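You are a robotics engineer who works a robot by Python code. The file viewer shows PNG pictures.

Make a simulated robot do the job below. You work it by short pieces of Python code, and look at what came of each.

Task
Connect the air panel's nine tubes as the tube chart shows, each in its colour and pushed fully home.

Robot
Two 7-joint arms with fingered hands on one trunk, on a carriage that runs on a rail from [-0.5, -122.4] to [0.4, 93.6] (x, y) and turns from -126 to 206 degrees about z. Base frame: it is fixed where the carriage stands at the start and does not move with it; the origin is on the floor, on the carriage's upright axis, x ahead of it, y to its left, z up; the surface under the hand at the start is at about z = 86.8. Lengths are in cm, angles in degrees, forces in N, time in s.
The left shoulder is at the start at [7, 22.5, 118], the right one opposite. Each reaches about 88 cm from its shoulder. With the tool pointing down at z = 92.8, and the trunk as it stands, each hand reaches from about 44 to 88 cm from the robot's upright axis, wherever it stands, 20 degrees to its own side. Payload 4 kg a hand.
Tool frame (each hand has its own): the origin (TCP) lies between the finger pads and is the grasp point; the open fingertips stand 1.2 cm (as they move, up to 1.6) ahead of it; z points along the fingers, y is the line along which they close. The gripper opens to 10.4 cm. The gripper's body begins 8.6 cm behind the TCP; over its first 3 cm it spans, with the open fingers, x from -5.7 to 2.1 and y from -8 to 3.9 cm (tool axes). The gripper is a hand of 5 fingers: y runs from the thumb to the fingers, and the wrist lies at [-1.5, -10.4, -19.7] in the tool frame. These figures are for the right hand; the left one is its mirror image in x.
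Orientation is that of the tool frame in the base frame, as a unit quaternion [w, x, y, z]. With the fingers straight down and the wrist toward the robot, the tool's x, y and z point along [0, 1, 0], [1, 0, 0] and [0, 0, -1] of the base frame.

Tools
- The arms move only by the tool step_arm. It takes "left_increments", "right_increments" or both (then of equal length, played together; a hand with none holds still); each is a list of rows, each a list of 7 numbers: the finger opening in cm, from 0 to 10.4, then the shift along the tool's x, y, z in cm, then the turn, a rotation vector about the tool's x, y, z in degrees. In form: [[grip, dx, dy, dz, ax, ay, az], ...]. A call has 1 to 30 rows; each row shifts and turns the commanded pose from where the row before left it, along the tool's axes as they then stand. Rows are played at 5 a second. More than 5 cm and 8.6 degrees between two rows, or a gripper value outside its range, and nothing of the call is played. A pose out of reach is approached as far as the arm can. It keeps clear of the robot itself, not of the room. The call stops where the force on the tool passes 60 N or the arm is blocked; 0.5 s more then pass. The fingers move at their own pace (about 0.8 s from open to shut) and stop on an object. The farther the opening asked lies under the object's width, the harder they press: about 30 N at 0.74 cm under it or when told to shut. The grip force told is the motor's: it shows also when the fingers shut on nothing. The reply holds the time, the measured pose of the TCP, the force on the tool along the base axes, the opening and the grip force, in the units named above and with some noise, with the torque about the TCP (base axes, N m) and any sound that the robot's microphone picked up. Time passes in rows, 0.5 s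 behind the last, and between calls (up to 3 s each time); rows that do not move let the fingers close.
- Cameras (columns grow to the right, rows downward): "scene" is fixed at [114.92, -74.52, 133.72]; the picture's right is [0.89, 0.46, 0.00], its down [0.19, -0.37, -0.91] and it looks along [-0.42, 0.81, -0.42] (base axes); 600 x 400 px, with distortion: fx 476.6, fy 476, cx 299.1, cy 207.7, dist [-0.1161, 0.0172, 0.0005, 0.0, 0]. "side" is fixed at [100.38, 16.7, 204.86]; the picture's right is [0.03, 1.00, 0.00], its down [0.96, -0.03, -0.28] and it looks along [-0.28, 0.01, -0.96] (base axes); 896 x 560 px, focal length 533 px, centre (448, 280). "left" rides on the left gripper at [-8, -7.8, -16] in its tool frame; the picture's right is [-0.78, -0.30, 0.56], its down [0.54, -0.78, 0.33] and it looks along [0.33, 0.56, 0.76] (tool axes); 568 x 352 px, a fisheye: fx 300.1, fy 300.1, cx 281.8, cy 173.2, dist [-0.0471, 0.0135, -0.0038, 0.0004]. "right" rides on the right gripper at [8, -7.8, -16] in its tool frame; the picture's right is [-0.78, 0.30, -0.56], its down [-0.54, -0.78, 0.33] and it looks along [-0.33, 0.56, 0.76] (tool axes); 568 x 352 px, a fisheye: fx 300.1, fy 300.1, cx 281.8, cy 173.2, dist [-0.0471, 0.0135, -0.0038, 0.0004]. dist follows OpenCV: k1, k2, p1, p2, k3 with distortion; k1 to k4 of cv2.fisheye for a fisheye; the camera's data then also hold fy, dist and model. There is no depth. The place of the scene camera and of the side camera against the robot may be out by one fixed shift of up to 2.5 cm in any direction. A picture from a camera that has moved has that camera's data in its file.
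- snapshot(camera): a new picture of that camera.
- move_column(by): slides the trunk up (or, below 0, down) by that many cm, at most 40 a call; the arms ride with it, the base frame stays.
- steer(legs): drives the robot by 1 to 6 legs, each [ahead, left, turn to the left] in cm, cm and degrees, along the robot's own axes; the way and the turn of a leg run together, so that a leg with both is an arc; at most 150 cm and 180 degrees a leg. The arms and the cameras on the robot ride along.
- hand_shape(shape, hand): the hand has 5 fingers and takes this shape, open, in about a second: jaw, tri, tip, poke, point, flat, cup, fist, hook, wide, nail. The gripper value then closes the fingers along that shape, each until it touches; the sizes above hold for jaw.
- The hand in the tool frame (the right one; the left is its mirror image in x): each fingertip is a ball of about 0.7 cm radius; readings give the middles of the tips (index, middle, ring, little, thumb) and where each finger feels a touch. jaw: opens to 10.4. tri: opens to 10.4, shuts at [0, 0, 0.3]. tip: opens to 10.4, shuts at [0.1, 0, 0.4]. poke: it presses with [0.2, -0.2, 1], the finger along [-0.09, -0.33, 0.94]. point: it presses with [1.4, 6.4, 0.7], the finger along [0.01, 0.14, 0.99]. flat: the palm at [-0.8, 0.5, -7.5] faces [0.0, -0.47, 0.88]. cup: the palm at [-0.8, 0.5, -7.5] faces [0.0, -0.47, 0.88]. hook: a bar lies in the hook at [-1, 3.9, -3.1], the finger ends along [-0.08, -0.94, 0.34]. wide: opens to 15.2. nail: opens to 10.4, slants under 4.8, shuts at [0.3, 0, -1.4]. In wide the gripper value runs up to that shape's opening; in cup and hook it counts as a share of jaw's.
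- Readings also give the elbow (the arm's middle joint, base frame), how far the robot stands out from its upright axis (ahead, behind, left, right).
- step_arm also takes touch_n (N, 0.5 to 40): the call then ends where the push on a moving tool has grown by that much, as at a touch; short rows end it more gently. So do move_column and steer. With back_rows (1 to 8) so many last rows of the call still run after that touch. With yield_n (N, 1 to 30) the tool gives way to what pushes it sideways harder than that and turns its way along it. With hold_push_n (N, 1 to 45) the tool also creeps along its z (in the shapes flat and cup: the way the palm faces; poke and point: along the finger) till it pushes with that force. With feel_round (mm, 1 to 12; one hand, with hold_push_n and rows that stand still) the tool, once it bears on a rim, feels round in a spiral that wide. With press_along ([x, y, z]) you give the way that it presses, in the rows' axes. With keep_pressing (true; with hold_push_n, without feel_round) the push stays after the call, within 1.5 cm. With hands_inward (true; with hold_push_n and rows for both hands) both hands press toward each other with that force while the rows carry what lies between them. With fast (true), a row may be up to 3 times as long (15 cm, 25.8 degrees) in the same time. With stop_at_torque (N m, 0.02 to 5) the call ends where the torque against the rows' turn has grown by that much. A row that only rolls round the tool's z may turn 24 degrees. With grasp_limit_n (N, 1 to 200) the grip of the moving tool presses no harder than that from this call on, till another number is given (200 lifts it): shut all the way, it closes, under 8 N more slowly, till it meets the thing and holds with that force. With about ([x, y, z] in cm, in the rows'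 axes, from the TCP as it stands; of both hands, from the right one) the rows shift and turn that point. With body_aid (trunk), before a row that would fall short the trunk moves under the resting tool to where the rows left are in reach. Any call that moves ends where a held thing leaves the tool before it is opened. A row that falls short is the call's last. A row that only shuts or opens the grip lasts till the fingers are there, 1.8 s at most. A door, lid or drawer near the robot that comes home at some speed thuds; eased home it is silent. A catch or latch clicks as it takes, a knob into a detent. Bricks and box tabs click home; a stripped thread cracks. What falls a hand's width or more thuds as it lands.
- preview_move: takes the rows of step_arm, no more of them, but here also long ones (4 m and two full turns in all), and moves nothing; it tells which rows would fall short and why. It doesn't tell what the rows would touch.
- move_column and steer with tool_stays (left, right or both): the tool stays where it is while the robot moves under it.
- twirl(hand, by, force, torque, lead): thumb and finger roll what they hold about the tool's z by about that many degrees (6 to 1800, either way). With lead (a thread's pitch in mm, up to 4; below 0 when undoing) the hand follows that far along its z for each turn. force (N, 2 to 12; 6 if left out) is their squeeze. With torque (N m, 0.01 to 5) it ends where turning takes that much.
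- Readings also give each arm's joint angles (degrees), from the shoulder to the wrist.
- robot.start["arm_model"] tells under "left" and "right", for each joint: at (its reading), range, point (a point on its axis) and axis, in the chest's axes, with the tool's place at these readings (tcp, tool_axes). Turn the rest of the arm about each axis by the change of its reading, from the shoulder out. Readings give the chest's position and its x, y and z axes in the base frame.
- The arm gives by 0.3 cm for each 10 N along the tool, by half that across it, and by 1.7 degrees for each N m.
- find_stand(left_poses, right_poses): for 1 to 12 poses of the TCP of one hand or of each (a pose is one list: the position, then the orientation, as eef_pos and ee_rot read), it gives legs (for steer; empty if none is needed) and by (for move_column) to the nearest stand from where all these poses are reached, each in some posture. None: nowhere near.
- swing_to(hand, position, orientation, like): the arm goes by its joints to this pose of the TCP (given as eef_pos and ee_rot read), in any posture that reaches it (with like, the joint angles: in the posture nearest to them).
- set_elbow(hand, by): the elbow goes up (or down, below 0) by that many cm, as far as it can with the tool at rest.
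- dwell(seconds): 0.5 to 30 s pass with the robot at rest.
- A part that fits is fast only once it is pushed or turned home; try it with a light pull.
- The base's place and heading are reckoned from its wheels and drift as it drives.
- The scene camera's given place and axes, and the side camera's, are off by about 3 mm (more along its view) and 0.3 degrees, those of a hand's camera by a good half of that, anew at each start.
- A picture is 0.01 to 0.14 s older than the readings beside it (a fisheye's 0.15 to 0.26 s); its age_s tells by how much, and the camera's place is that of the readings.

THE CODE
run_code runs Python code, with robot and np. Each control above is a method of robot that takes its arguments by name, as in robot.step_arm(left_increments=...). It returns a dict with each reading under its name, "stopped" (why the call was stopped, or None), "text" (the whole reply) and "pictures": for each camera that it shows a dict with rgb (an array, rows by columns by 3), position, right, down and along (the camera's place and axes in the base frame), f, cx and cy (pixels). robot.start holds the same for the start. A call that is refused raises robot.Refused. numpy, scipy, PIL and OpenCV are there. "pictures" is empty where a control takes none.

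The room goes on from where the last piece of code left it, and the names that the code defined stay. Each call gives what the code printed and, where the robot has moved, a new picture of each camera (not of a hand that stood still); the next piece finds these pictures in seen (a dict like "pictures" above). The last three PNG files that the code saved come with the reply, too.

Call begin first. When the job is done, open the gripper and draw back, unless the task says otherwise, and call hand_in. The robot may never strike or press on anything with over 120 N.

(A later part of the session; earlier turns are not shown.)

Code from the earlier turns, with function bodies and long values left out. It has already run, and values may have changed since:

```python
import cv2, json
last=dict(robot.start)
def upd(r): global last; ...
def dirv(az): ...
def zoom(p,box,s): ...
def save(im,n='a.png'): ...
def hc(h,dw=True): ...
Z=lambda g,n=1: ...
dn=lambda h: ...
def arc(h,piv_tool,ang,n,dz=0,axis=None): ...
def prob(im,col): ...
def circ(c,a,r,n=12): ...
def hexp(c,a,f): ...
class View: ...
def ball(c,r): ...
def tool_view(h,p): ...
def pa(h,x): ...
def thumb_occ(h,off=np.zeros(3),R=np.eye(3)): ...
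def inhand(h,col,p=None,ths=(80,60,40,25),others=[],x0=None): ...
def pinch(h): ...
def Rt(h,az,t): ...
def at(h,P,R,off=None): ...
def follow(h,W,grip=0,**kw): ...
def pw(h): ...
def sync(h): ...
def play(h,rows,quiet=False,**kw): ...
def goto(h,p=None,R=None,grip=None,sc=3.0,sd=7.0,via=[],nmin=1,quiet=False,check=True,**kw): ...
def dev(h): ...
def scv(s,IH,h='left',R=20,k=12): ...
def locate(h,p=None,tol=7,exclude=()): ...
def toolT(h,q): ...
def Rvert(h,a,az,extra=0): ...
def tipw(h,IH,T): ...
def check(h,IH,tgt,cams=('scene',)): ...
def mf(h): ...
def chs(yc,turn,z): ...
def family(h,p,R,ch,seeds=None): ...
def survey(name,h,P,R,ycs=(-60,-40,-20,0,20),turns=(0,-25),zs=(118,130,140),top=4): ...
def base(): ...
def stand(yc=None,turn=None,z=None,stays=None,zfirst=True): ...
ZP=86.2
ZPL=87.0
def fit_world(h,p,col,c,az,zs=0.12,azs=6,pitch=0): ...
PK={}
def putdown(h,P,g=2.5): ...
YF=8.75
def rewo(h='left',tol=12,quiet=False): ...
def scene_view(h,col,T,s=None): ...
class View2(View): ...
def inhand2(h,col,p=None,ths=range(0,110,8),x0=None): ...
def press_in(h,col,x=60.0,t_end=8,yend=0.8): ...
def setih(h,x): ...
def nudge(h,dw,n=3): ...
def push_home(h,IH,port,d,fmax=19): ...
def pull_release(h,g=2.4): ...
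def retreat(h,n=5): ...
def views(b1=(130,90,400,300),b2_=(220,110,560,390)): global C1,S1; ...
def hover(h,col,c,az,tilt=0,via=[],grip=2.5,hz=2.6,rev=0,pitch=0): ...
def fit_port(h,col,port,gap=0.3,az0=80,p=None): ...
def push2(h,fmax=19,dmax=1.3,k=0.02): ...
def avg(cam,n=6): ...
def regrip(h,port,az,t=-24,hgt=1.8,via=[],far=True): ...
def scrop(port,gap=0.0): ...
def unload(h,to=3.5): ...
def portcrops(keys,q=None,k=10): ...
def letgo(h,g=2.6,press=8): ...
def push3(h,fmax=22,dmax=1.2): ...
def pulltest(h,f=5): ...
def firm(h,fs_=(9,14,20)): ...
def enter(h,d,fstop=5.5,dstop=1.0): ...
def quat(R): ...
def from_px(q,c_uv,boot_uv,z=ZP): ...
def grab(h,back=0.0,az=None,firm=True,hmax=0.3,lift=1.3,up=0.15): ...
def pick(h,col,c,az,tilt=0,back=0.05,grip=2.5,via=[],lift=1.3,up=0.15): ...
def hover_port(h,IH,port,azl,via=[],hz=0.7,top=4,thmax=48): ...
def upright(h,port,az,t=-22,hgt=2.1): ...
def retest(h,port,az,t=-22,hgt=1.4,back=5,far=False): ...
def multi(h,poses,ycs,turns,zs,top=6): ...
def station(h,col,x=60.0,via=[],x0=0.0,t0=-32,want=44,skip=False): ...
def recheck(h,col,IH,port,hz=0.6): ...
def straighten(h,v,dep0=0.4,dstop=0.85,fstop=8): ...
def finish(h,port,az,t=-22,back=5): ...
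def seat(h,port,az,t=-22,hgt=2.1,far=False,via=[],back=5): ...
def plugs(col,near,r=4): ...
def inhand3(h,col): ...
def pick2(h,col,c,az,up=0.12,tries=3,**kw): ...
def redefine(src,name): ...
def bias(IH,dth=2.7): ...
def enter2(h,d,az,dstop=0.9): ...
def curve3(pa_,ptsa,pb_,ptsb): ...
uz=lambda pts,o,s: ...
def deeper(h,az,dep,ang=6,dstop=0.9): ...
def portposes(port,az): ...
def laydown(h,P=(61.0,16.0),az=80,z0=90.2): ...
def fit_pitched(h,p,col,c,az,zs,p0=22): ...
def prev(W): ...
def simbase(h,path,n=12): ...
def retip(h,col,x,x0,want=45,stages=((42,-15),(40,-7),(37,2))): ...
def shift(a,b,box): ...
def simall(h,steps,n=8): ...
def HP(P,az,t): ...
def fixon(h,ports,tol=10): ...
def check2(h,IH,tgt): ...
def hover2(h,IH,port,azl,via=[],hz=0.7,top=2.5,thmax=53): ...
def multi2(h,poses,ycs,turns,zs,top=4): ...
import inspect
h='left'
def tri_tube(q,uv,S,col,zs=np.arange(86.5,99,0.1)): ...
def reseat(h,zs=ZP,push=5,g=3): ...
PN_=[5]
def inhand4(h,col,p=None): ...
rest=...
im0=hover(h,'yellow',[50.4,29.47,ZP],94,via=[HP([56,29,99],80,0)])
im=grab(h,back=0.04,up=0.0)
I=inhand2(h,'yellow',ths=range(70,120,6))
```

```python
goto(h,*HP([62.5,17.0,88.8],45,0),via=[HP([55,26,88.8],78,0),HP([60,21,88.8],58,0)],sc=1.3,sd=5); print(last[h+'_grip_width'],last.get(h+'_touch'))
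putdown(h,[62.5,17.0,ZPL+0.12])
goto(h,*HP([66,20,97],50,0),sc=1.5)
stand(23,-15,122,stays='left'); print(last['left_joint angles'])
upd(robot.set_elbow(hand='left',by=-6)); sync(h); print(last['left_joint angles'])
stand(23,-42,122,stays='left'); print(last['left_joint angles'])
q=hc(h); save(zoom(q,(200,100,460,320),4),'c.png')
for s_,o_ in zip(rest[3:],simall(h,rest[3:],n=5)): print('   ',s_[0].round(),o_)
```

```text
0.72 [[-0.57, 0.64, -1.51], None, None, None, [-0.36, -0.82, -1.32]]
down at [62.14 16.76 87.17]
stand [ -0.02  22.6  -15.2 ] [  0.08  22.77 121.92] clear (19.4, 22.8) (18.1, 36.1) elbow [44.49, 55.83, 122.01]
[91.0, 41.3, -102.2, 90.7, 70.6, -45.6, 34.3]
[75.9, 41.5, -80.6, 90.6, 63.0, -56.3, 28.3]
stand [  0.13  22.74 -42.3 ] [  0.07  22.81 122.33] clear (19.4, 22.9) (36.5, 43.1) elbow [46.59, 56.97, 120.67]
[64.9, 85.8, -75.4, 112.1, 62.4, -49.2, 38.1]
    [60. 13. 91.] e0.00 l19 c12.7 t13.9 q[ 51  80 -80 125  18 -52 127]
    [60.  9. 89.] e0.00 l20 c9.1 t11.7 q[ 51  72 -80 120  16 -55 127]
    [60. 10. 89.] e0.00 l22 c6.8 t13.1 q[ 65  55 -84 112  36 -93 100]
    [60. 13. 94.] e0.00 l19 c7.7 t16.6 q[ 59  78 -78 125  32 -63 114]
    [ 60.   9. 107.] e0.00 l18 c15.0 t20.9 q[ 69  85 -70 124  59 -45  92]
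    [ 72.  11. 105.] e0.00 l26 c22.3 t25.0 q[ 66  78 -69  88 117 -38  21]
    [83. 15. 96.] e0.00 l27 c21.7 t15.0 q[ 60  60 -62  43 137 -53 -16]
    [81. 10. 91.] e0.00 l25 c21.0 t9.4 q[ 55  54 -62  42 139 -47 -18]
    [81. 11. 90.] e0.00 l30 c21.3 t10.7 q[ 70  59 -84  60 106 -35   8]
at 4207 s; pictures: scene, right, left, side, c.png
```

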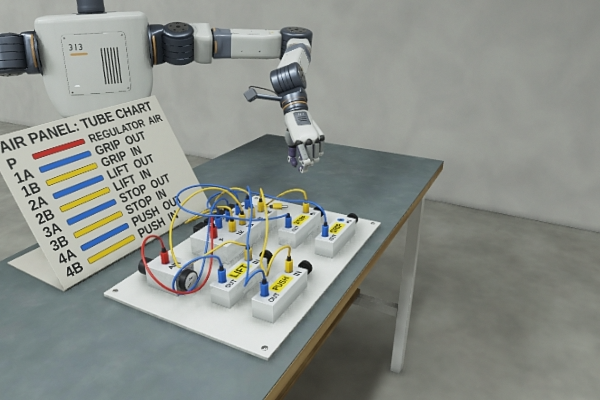

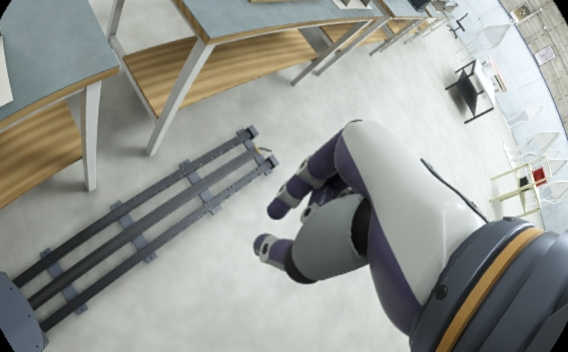

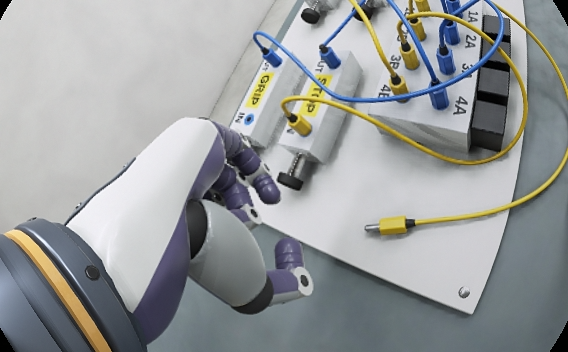

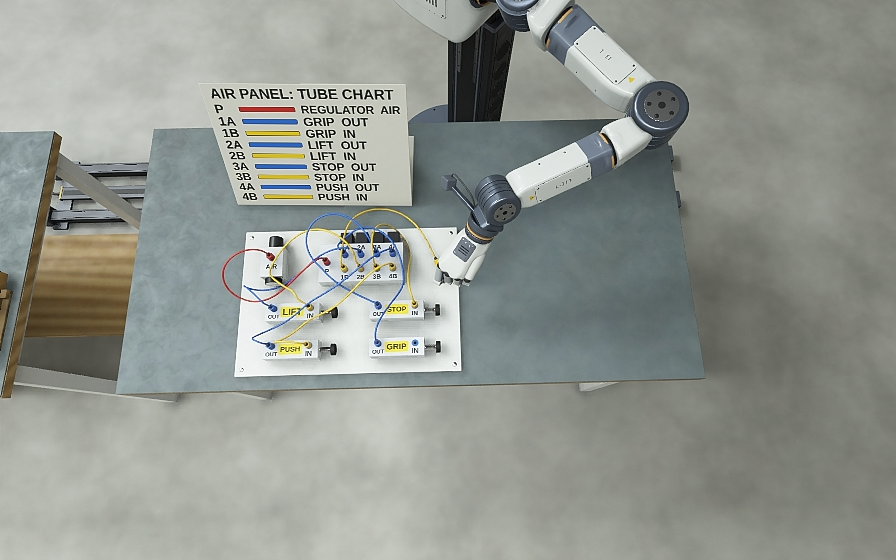

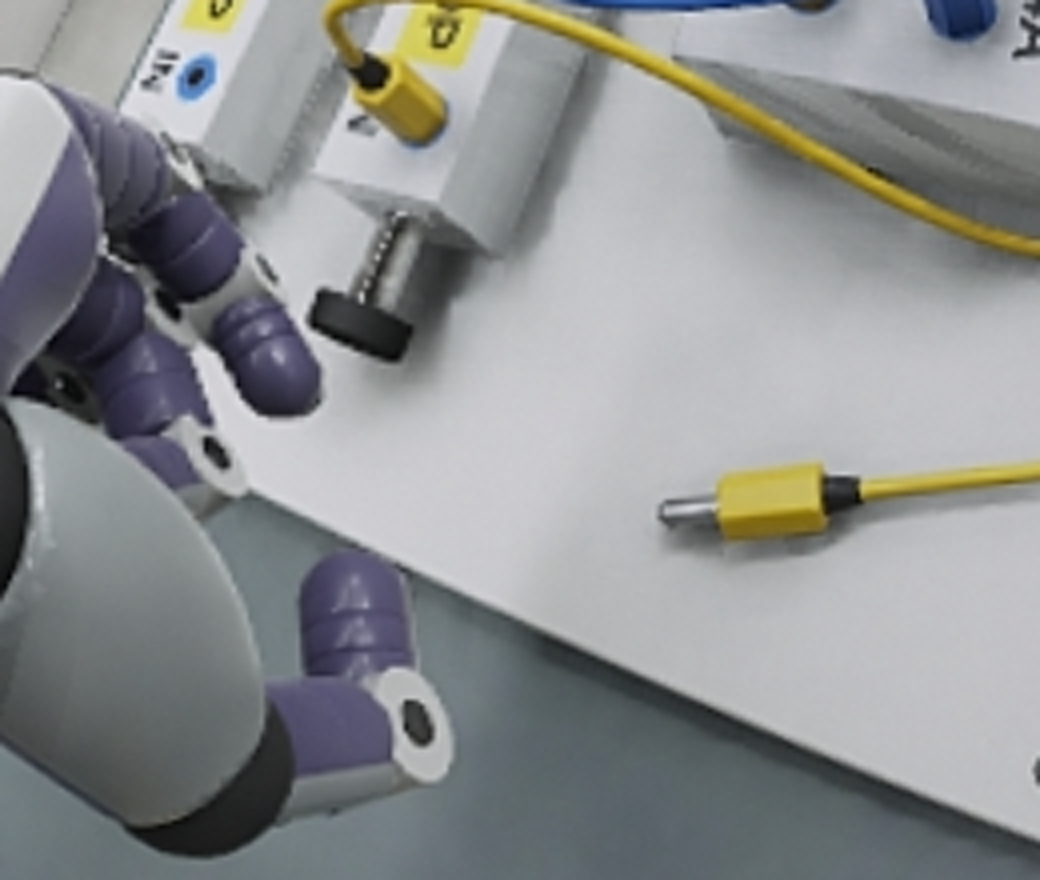

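```python
r=fixon(h,['GI']); 
c,az=from_px(q,(200+772/4,100+500/4),(200+850/4,100+490/4),z=ZPL); print(c,az)
im0=hover(h,'yellow',c,az); save(im0)
```

```text
fixon ['GI'] d [-0.06  0.03 -0.  ] res [-0.01  0.  ]
[62.4  16.78 87.  ] 25.05136333456484
{'err': 0.0, 'lim': 32, 'chart': 13.4, 'table': 13.0, 'q': array([ 57.,  79., -82., 105.,  71., -32.,  10.])}
plug [62.38 16.92 86.98] 24.5 roll 1 shift [-0.01  0.14 -0.02] [-0.04  0.04 -0.13]
at 4209 s; pictures: scene, left, side, a.png
```

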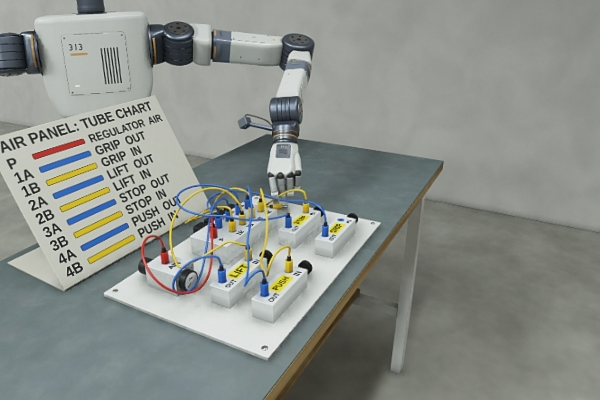

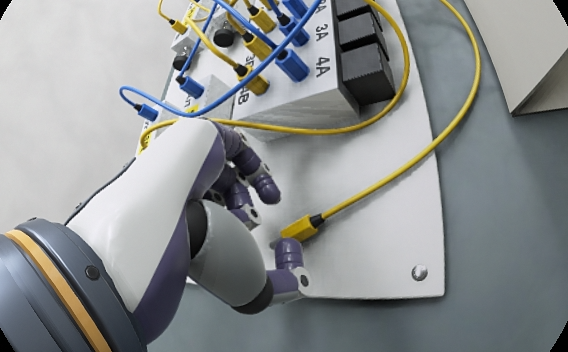

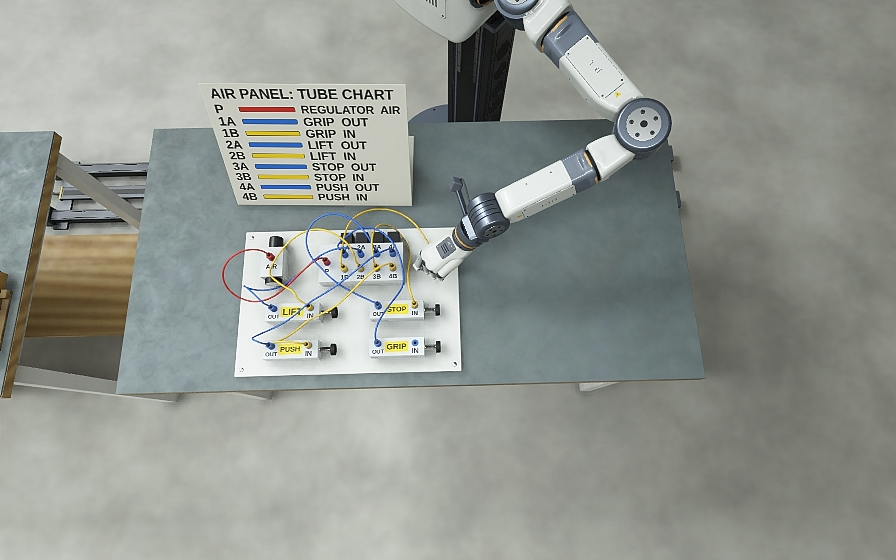

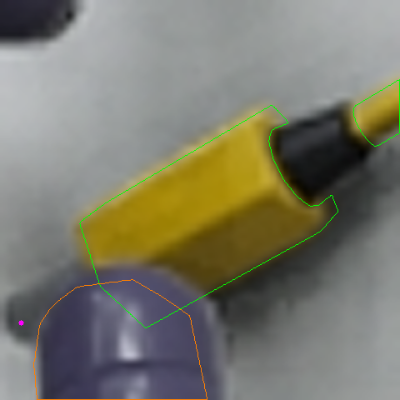

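```python
PN_[0]=3
im=grab(h,back=0.12,up=0.06); I=inhand2(h,'yellow',ths=range(70,120,6)); print(I['x'],last[h+'_grip_width'],last.get(h+'_touch'),last['left_fingertips'])
save(np.hstack([im,cv2.resize(I['img'],(440,440))]))
play(h,Z(0,1),grasp_limit_n=14,quiet=True)
t_=last.get(h+'_touch'); cz=(t_[0][2]+t_[4][2])/2
if -1.6<cz<-1.25 and 0.5<last[h+'_grip_width']<0.74:
    goto(h,*HP([59.4,YF+5,91.8],90,-32),via=[HP([61.5,17,90.5],50,-8)],sc=1.6,sd=6)
    I=inhand2(h,'yellow',ths=range(70,120,6)); print(I['x'],last[h+'_grip_width'],last.get(h+'_touch'),last['left_fingertips'][0])
    t_=last.get(h+'_touch'); cz=(t_[0][2]+t_[4][2])/2
    if -1.65<cz<-1.2 and last[h+'_grip_width']>0.5:
        IH=station(h,'yellow',x=59.6,x0=float(I['x'][0]),want=48,low=True); print(last['left_fingertips'])
```

```text
pressed [62.17 16.88 87.14] both
shut up -0.04 1.17 [[-0.39, 0.81, -1.39], None, None, None, [-0.29, -0.76, -1.44]]
 w [0.86, 0.81, 0.76] [[-0.4, 0.61, -1.35], None, None, None, [-0.3, -0.76, -1.26]]
[  0.11  -0.26   0.11 121.    -5.98  25.85] 0.76 [[-0.32, 0.7, -1.39], None, None, None, [-0.26, -0.81, -1.18]] [[-0.57, 0.95, -1.42], [0.73, -0.18, -5.75], [2.48, -0.52, -6.52], [3.67, -0.51, -7.08], [-0.32, -1.29, -1.58]]
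at 4227 s; pictures: scene, left, side, a.png
```

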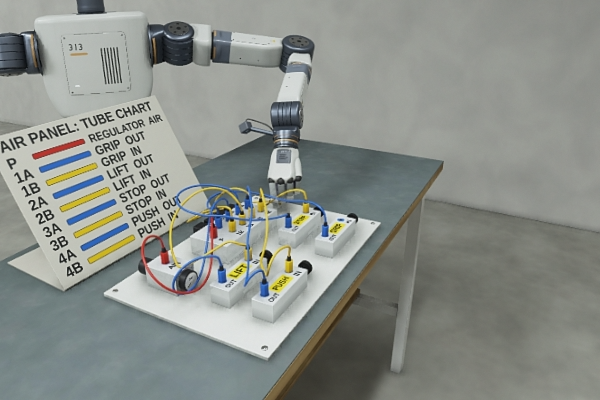

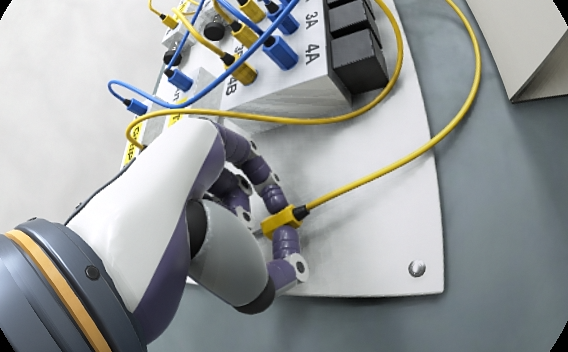

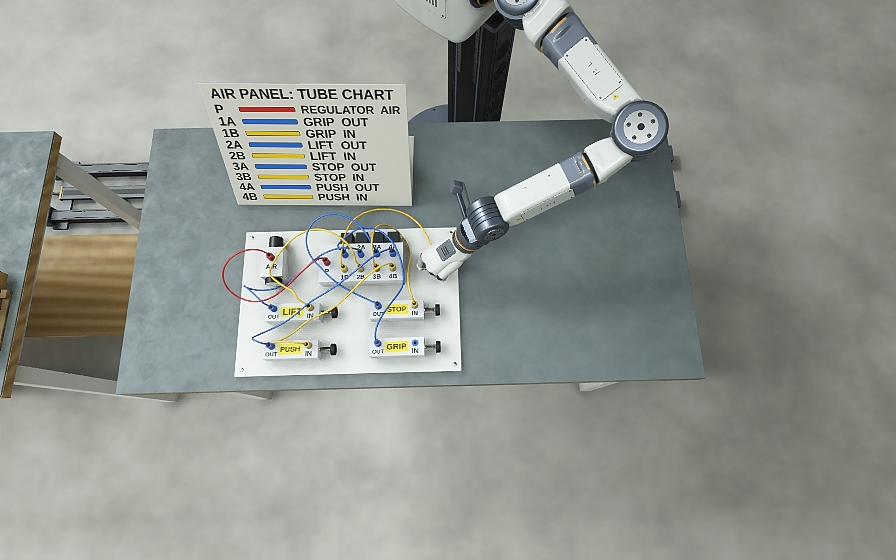

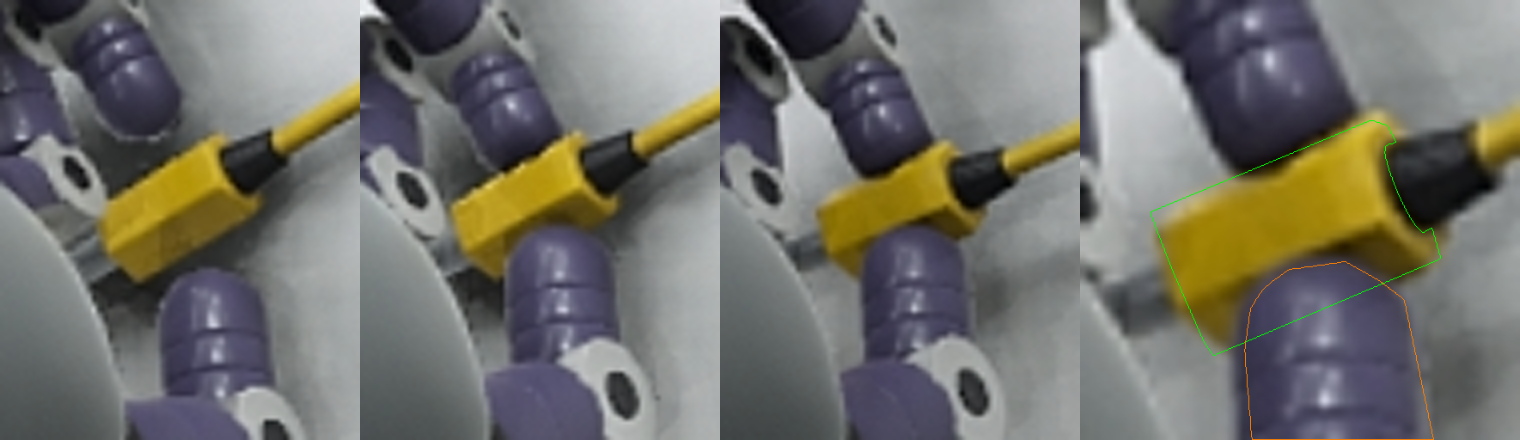

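```python
def repick(col,zs,up,back,az):
    c=pw(h); putdown(h,[c[0],c[1],zs+0.15])
    im0=hover(h,col,np.r_[c[:2]+dirv(az)[:2]*0.1,zs],az)
    im=grab(h,back=back,up=up); I=inhand2(h,col,ths=range(70,120,6)); print(I['x'],last[h+'_grip_width'],last.get(h+'_touch'),last['left_fingertips'][0],last['left_fingertips'][4])
    save(np.hstack([cv2.resize(im0,(440,440)),im,cv2.resize(I['img'],(440,440))])); play(h,Z(0,1),grasp_limit_n=14,quiet=True); return I
I=repick('yellow',ZPL,0.10,0.08,25)
```

```text
down at [62.25 17.21 87.25]
{'err': 0.0, 'lim': 34, 'chart': 13.5, 'table': 13.0, 'q': array([ 55.,  79., -79., 105.,  71., -32.,  10.])}
plug [62.33 17.18 87.03] 21.4 roll 0 shift [0.06 0.12 0.03] [0.09 0.16 0.01]
pressed [62.16 17.03 87.11] [[-0.62, 1.5, -0.71], None, None, None, None]
shut up 0.04 1.05 [[-0.45, 0.88, -1.24], None, None, None, [-0.3, -0.86, -1.25]]
 w [0.94, 0.76, 0.64] [[-0.58, 0.49, -1.48], None, None, None, [-0.52, -0.79, -1.39]]
[ 0.06 -0.28  0.13 95.13  0.25 16.04] 0.64 [[-0.64, 0.53, -1.5], None, None, None, [-0.48, -0.8, -1.4]] [-0.61, 0.96, -1.43] [-0.39, -1.28, -1.51]
at 4251 s; pictures: scene, left, side, a.png
```

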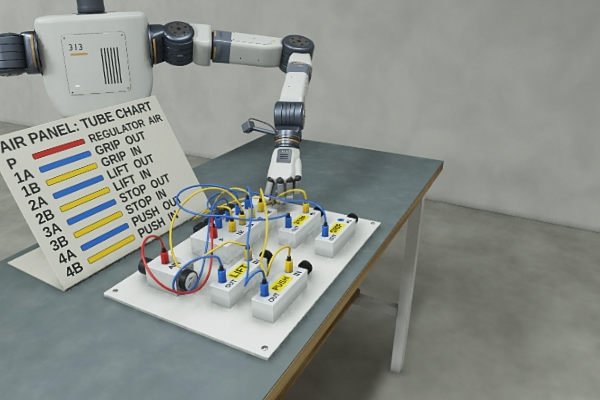

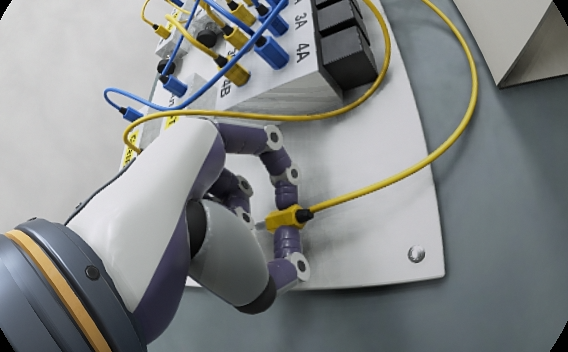

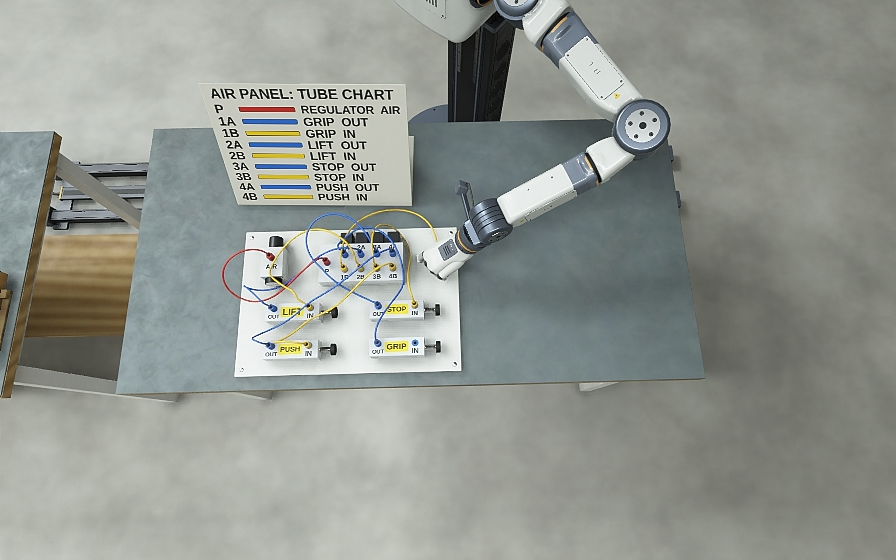

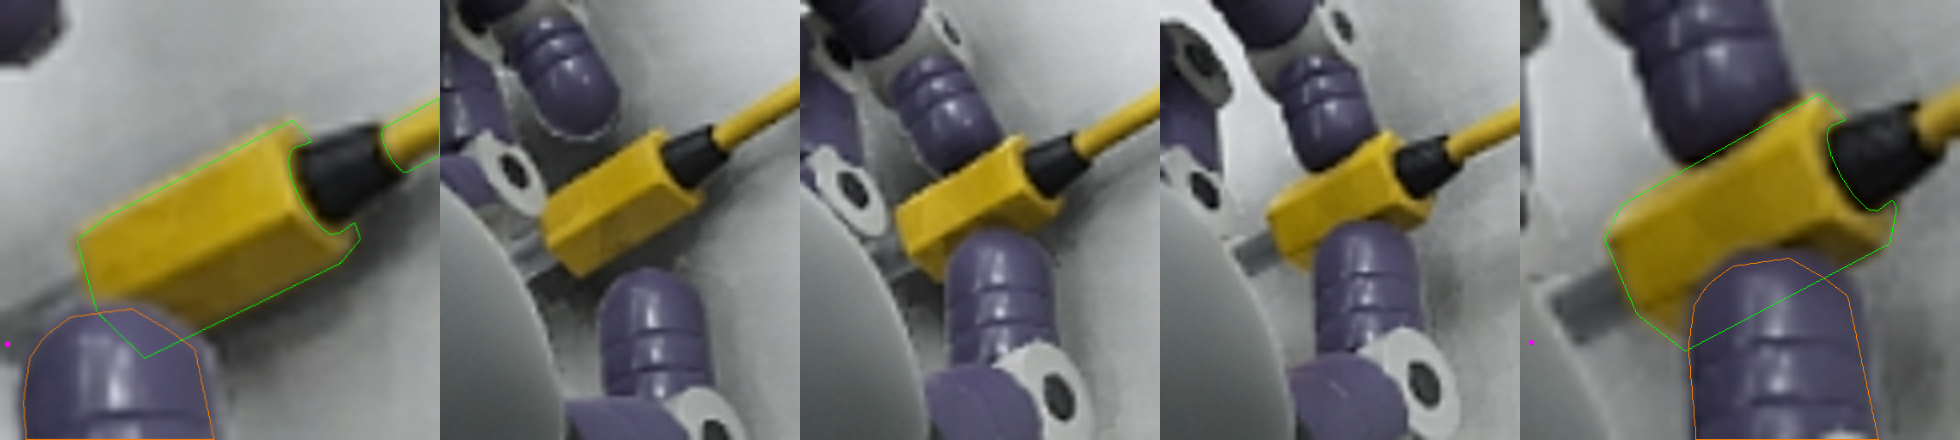

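```python
src=inspect.getsource(grab)
assert "R=Rt(h,az-180*PK['rev'],PK['tilt'])" in src
src=src.replace("R=Rt(h,az-180*PK['rev'],PK['tilt'])","R=Rt(h,az-180*PK['rev'],PK['tilt'])@Rot.from_rotvec([-np.radians(RHO[0]),0,0]).as_matrix()"); RHO=[6.5]; redefine(src,'grab')
c=pw(h); putdown(h,[c[0],c[1],ZPL+0.15])
q=hc(h); save(zoom(q,(200,150,380,290),5),'b.png')
im0=hover(h,'yellow',np.r_[c[:2],ZPL],20); save(im0)
```

```text
down at [61.7  17.45 87.11]
{'err': 0.0, 'lim': 35, 'chart': 14.1, 'table': 13.0, 'q': array([ 53.,  79., -77., 105.,  78., -32.,  -1.])}
plug [61.56 17.23 86.98] 23.7 roll 1 shift [-0.17  0.03 -0.02] [-0.03 -0.07  0.16]
at 4258 s; pictures: scene, left, side, b.png, a.png
```

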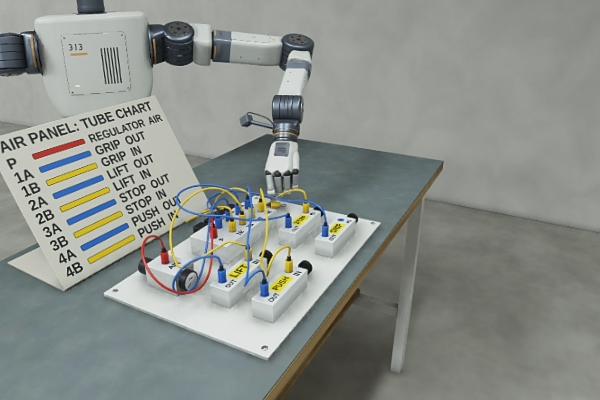

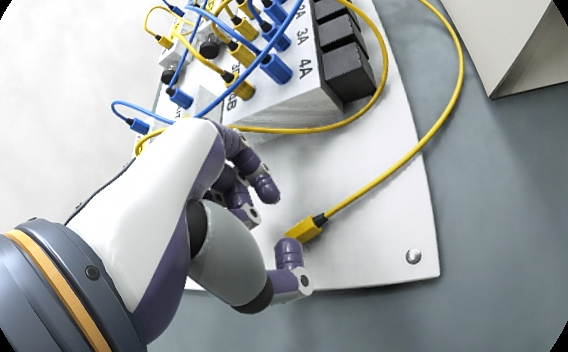

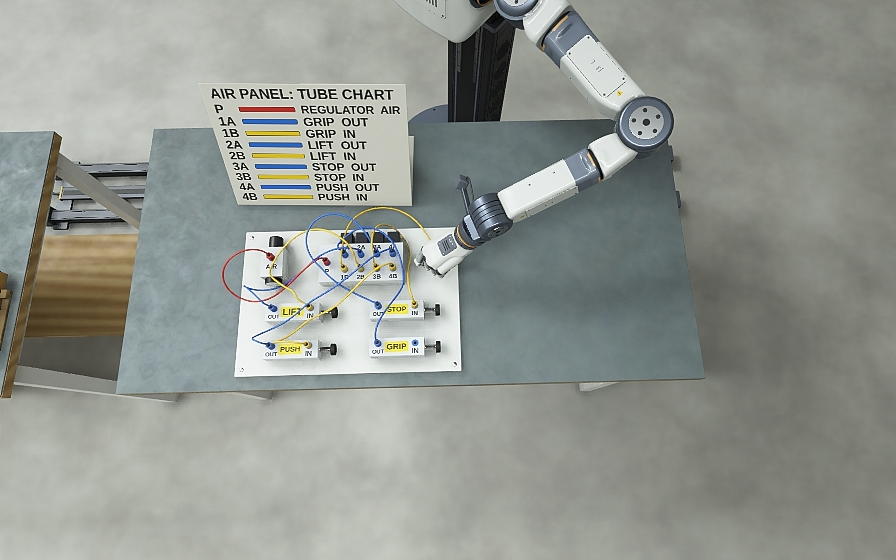

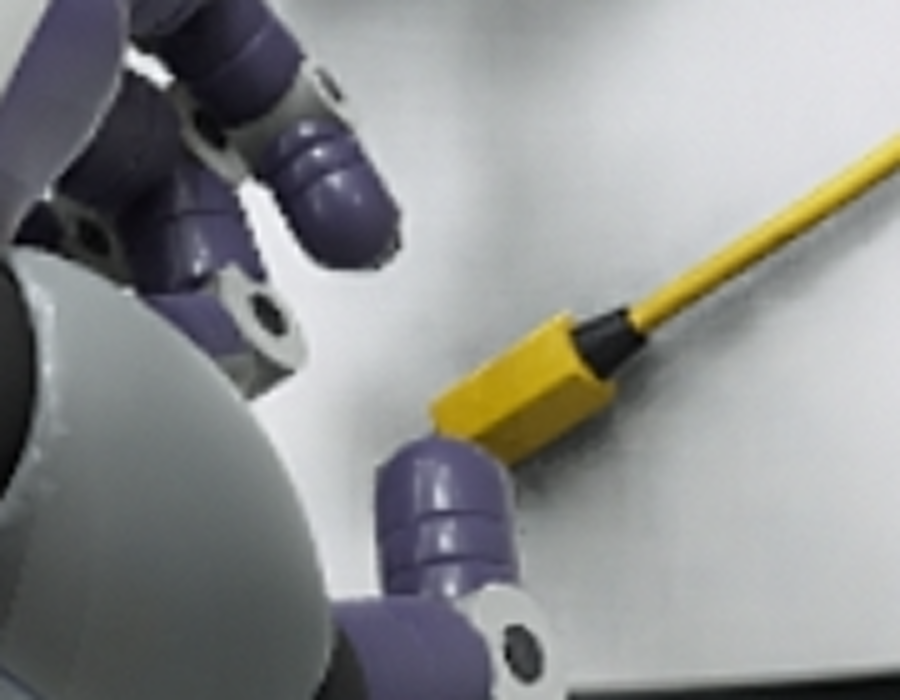

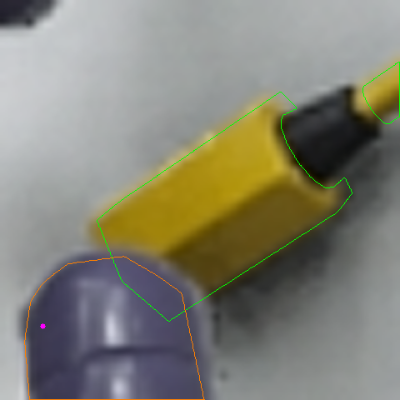

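```python
PN_[0]=4
im=grab(h,back=0.08,up=0.0); I=inhand2(h,'yellow',ths=range(70,120,6)); print(I['x'],last[h+'_grip_width'],last.get(h+'_touch'),last['left_fingertips'][0],last['left_fingertips'][4])
save(np.hstack([im,cv2.resize(I['img'],(440,440))]))
play(h,Z(0,1),grasp_limit_n=14,quiet=True)
```

```text
pressed [61.59 17.26 87.33] [None, None, None, None, [0.21, -2.18, -0.84]]
shut up 0.02 0.99 [[-0.45, 0.68, -1.17], None, None, None, [-0.26, -0.89, -1.43]]
 w [0.64, 0.6, 0.48] [[-0.09, 0.54, -0.93], None, None, None, [-0.2, -0.79, -1.01]]
[  0.06  -0.29   0.07 110.82  -3.91  32.92] 0.48 [[-0.13, 0.5, -0.9], None, None, None, [-0.34, -0.77, -1.02]] [-0.47, 0.94, -1.18] [-0.28, -1.31, -1.55]
at 4273 s; pictures: scene, left, side, a.png
```

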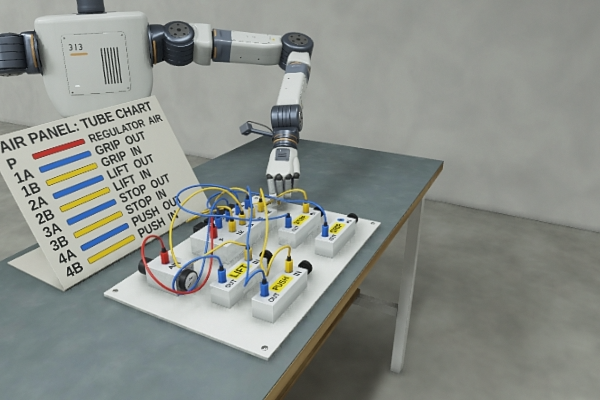

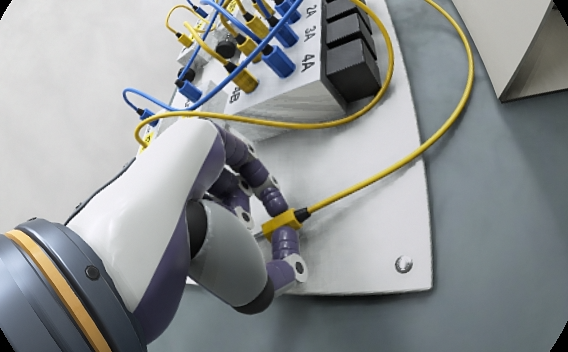

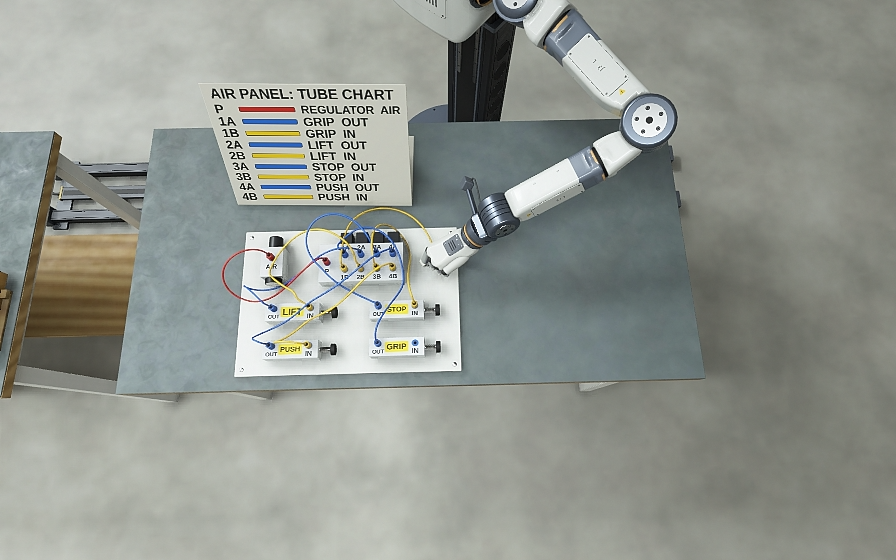

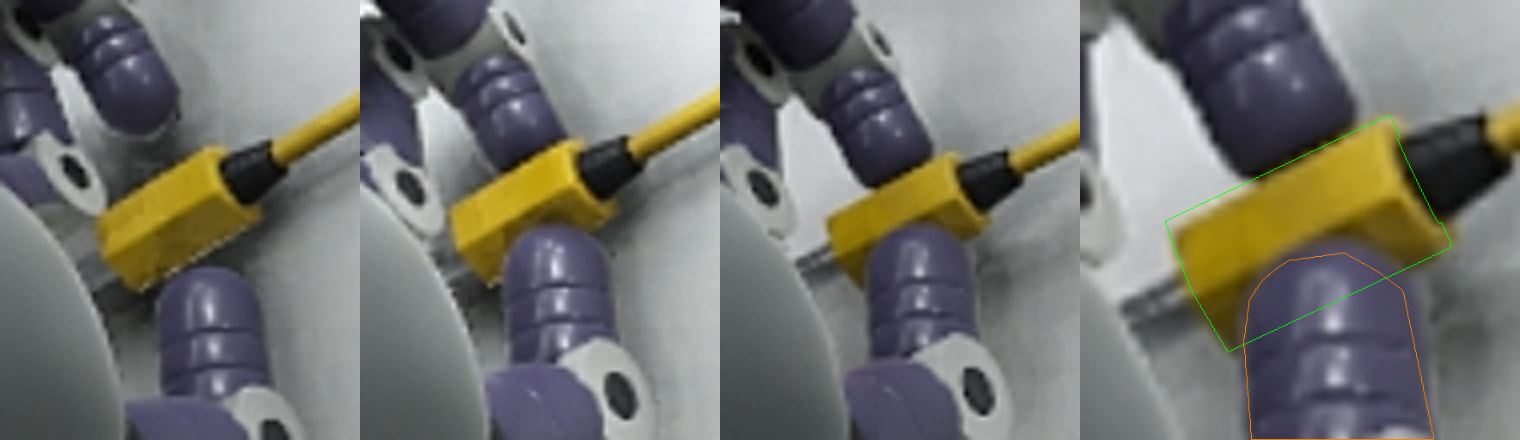

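```python
RHO[0]=0; PN_[0]=3
def tryhold(col,zs,az,plans):
    outs=[]
    for up,side,pn in plans:
        if last[h+'_grip_width']<1.6:
            c=pw(h); putdown(h,[c[0],c[1],zs+0.15])
        else: c=pw(h)
        im0=hover(h,col,np.r_[c[:2],zs],az); az=PK['az']
        if np.linalg.norm(PK['c'][:2]-c[:2])>1.0: save(im0); raise RuntimeError('fit far off')
        PK['c']=PK['c']+dirv(az-90)*side; PN_[0]=pn
        im=grab(h,back=0.08,up=up); I=inhand2(h,col,ths=range(70,120,6)); t_=last.get(h+'_touch'); w=last[h+'_grip_width']; ft=last['left_fingertips']
        play(h,Z(0,1),grasp_limit_n=14,quiet=True)
        cz=(t_[0][2]+t_[4][2])/2 if t_ and t_[0] and t_[4] else 0
        print('TRY',up,side,pn,I['x'],'w',w,'cz',round(cz,2),ft[0],ft[4]); outs.append(cv2.resize(np.hstack([im,cv2.resize(I['img'],(440,440))]),None,fx=.6,fy=.6))
        save(np.vstack(outs))
        if abs(I['x'][5])<10 and 0.55<w<0.74 and -1.6<cz<-1.28 and ft[0][0]>-0.55: return I
    return None
I=tryhold('yellow',ZPL,23,[(0.0,0.3,4),(0.0,-0.3,4),(0.0,0.0,6)])
```

```text
down at [61.6  17.57 87.64]
{'err': 0.0, 'lim': 33, 'chart': 13.5, 'table': 13.0, 'q': array([ 50.,  80., -75., 107.,  72., -32.,   6.])}
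plug [61.65 17.41 87.02] 21.8 roll 10 shift [ 0.17 -0.    0.02] [-0.08  0.05 -0.06]
pressed [61.81 17.15 87.25] both
shut up -0.03 1.1 [[-0.47, 0.89, -1.23], None, None, None, [-0.31, -0.87, -1.42]]
 w [0.9, 0.72, 0.66] [[-0.32, 0.43, -1.37], None, None, None, [-0.31, -0.87, -1.3]]
TRY 0.0 0.3 4 [  0.09  -0.31   0.13 102.69  -2.58  13.22] w 0.66 cz -1.42 [-0.34, 0.93, -1.46] [-0.35, -1.26, -1.54]
down at [61.22 17.52 87.35]
{'err': 0.0, 'lim': 34, 'chart': 13.7, 'table': 13.0, 'q': array([ 49.,  80., -73., 106.,  74., -33.,   3.])}
plug [61.48 17.38 87.02] 15.0 roll 15 shift [-0.09  0.1   0.02] [ 0.23  0.06 -0.07]
pressed [61.27 17.69 87.15] both
shut up -0.05 1.15 [[-0.41, 1.03, -1.2], None, None, None, [-0.28, -0.85, -1.39]]
 w [0.91, 0.79, 0.7] [[-0.38, 0.48, -1.49], None, None, None, [-0.29, -0.92, -1.36]]
TRY 0.0 -0.3 4 [  0.19  -0.2    0.16 101.2   -4.21  20.12] w 0.7 cz -1.38 [-0.37, 0.92, -1.39] [-0.33, -1.32, -1.43]
down at [61.13 18.02 87.25]
{'err': 0.0, 'lim': 35, 'chart': 14.5, 'table': 13.0, 'q': array([ 48.,  80., -71., 104.,  85., -33., -13.])}
plug [61.2  17.95 87.01] 14.6 roll 2 shift [0.03 0.09 0.01] [-0.06  0.11  0.02]
pressed [61.2  17.95 87.18] both
shut up -0.1 1.23 [[-0.47, 1.14, -1.09], None, None, None, [-0.29, -0.88, -1.44]]
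 w [1.01, 0.87, 0.76] [[-0.52, 0.52, -1.48], None, None, None, [-0.3, -0.81, -1.42]]
TRY 0.0 0.0 6 [  0.2   -0.16   0.21 131.69  -6.9  -21.4 ] w 0.77 cz -1.46 [-0.73, 0.89, -1.4] [-0.31, -1.33, -1.51]
at 4336 s; pictures: scene, left, side, a.png
```

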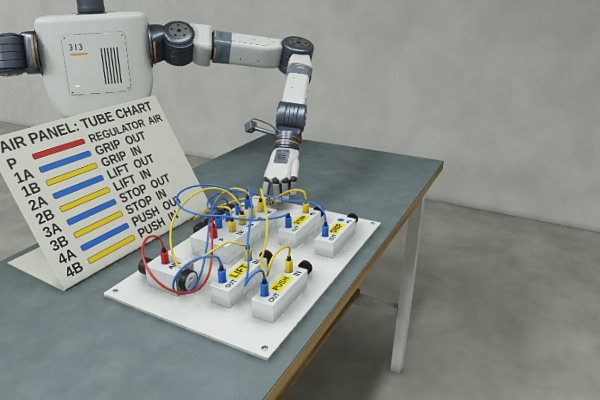

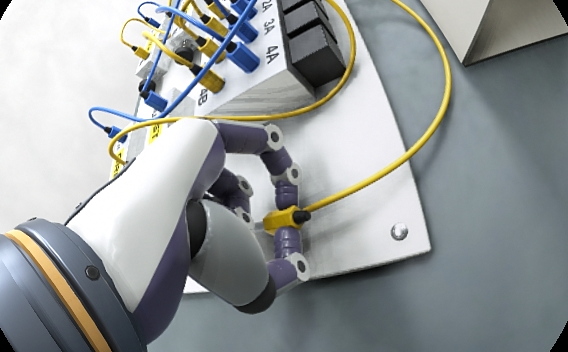

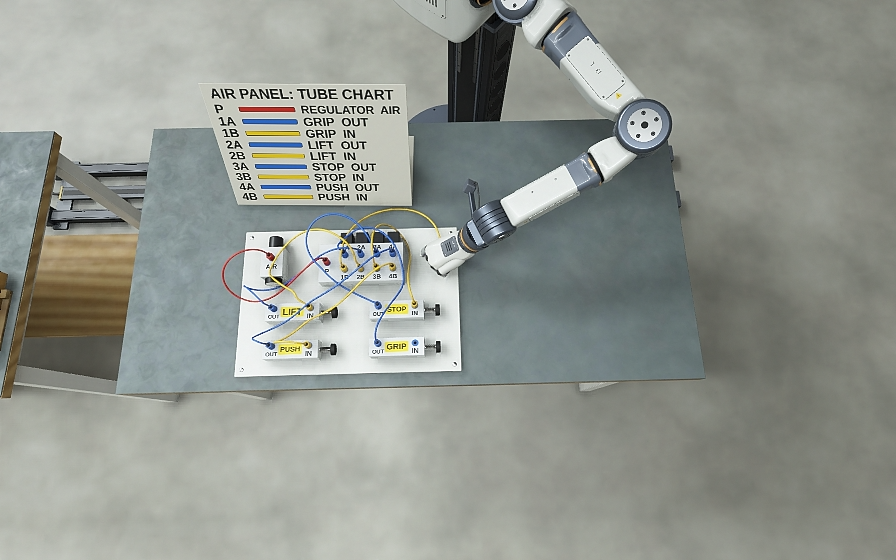

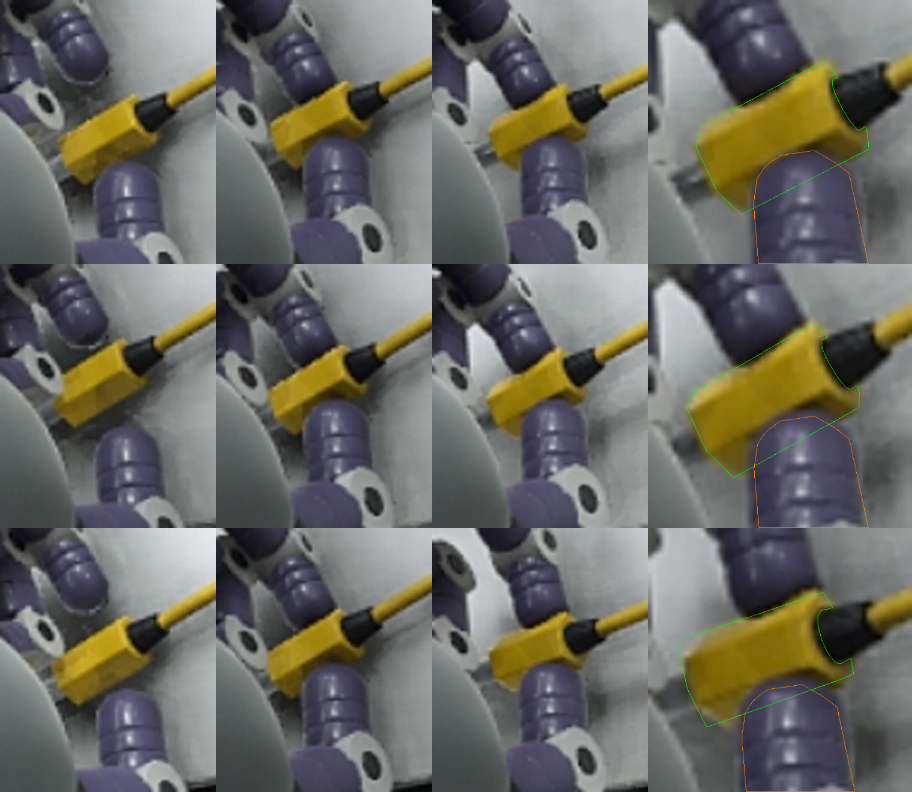

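```python
src=inspect.getsource(grab).replace("((9,8),(14,8),(18,8))","FS_"); FS_=((9,8),(14,10)); redefine(src,'grab')
# lay it a little farther out and turned back towards +y
play(h,Z(0,1),grasp_limit_n=9,quiet=True)
goto(h,*HP([61.8,17.6,88.4],32,0),sc=1,sd=4)
src=inspect.getsource(tryhold).replace("abs(I['x'][5])<10 and 0.55<w<0.74","0.55<w<0.8"); redefine(src,'tryhold')
I=tryhold('yellow',ZPL,28,[(0.0,0.25,4),(0.06,0.15,3)]); print(I is not None)
```

```text
Traceback (most recent call last):
  File "code353", line 1, in <module>
    src=inspect.getsource(grab).replace("((9,8),(14,8),(18,8))","FS_"); FS_=((9,8),(14,10)); redefine(src,'grab')
                                                                                             ~~~~~~~~^^^^^^^^^^^^
  File "code155", line 4, in redefine
    fn='<%s_%d>'%(name,len(linecache.cache)); linecache.cache[fn]=(len(src),None,src.splitlines(True),fn); exec(compile(src,fn,'exec'),globals())
                                                                                                                ~~~~~~~^^^^^^^^^^^^^^^
SyntaxError: invalid syntax
at 4336 s; pictures: none, as the robot has not moved
```

```python
src=inspect.getsource(grab).replace("((9,8),(14,8),(18,8))"," FS_"); FS_=((9,8),(14,10)); redefine(src,'grab')
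play(h,Z(0,1),grasp_limit_n=9,quiet=True)
goto(h,*HP([61.8,17.6,88.4],32,0),sc=1,sd=4)
src=inspect.getsource(tryhold).replace("abs(I['x'][5])<10 and 0.55<w<0.74","0.55<w<0.8"); redefine(src,'tryhold')
I=tryhold('yellow',ZPL,28,[(0.0,0.25,4),(0.06,0.15,3)]); print(I is not None)
```

```text
down at [61.7  17.98 87.25]
{'err': 0.0, 'lim': 32, 'chart': 13.1, 'table': 13.0, 'q': array([ 45.,  80., -69., 108.,  65., -34.,  16.])}
plug [61.78 17.93 87.01] 26.6 roll 11 shift [0.07 0.17 0.01] [-0.09  0.07 -0.02]
pressed [62.02 17.7  87.13] [[-0.59, 1.6, -0.71], None, None, None, None]
shut up -0.02 1.04 [[-0.45, 1.02, -1.11], None, None, None, [-0.29, -0.83, -1.29]]
 w [0.9, 0.69] [[-0.46, 0.54, -1.41], None, None, None, [-0.46, -0.88, -1.27]]
TRY 0.0 0.25 4 [  0.1   -0.27   0.14 100.1   -0.99  16.27] w 0.69 cz -1.35 [-0.45, 0.88, -1.43] [-0.34, -1.33, -1.51]
True
at 4358 s; pictures: scene, left, side, a.png
```

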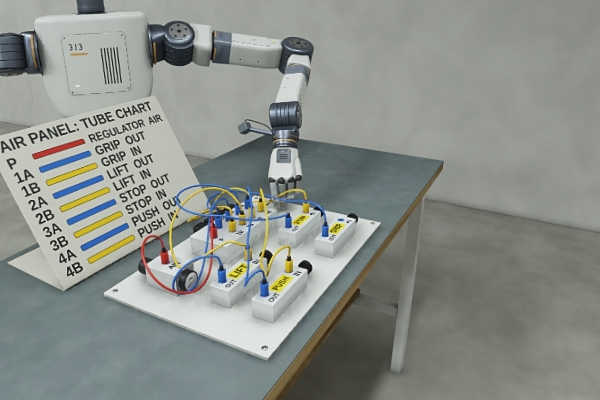

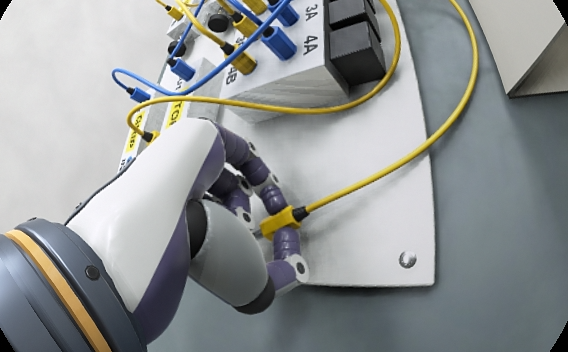

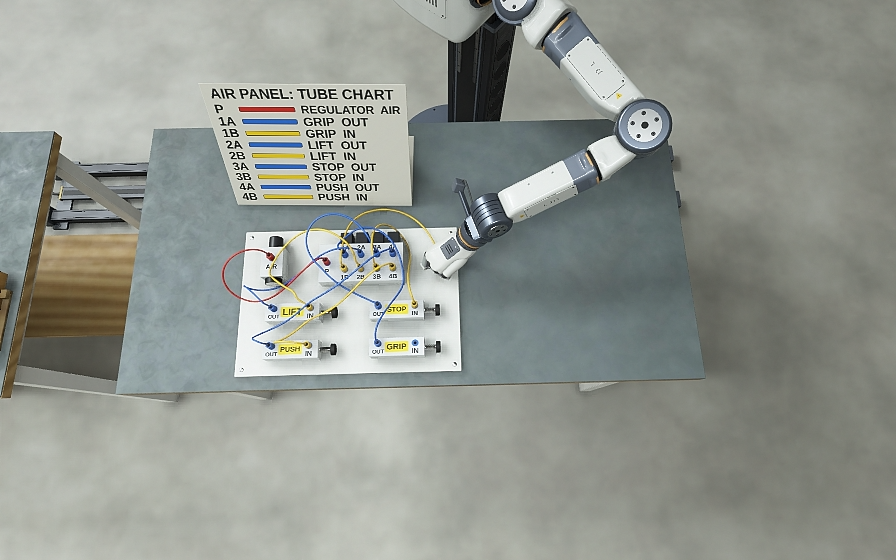

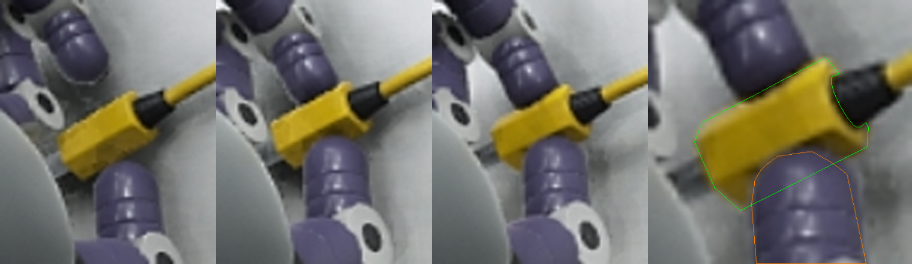

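```python
goto(h,*HP([59.4,YF+5,91.8],90,-32),via=[HP([61.5,17,90.5],50,-8)],sc=1.6,sd=6)
I=inhand2(h,'yellow',ths=range(70,120,6)); print(I['x'],last[h+'_grip_width'],last.get(h+'_touch'),last['left_fingertips'][0]); save(I['img'])
t_=last.get(h+'_touch'); cz=(t_[0][2]+t_[4][2])/2
if -1.65<cz<-1.2 and last[h+'_grip_width']>0.5:
    IH=station(h,'yellow',x=59.6,x0=float(I['x'][0]),want=48,low=True); print(last['left_fingertips'])
```

```text
[  0.1   -0.31   0.14 102.92  -2.3   22.61] 0.68 [[-0.35, 0.49, -1.49], None, None, None, [-0.37, -0.9, -1.28]] [-0.45, 0.88, -1.43]
rewo: only 0
  arc [59.3  10.2  89.45] [-0.47, 1.85, 1.03] 0.73 [ 0.23 -0.27  0.19 75.11  1.8  10.04]
  t-15 [59.22 10.13 89.44] [-0.48, 2.06, 0.61] 0.73 [ 0.24 -0.1   0.17 56.57  0.82  6.18]
  t-7 [59.33 10.07 89.3 ] [0.25, 1.13, 1.76] 0.73 [ 0.05  0.05  0.14 49.1   1.2  -1.64]
  t2 [59.38 10.25 89.31] [0.06, 2.06, 1.17] 0.73 [ 0.06  0.12  0.16 40.77  1.13 -0.08]
 inhand [ 0.53  0.06  0.27 42.54  6.96  9.9 ] [1.82 0.57 0.84] 0.45 [[-0.39, 0.55, -1.28], None, None, None, [-0.16, -0.68, -1.52]]
[[-0.72, 0.96, -1.25], [0.89, -0.31, -5.77], [2.54, -0.37, -6.46], [3.7, -0.55, -7.02], [0.12, -1.2, -1.63]]
at 4380 s; pictures: scene, left, side, a.png, b.png
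```

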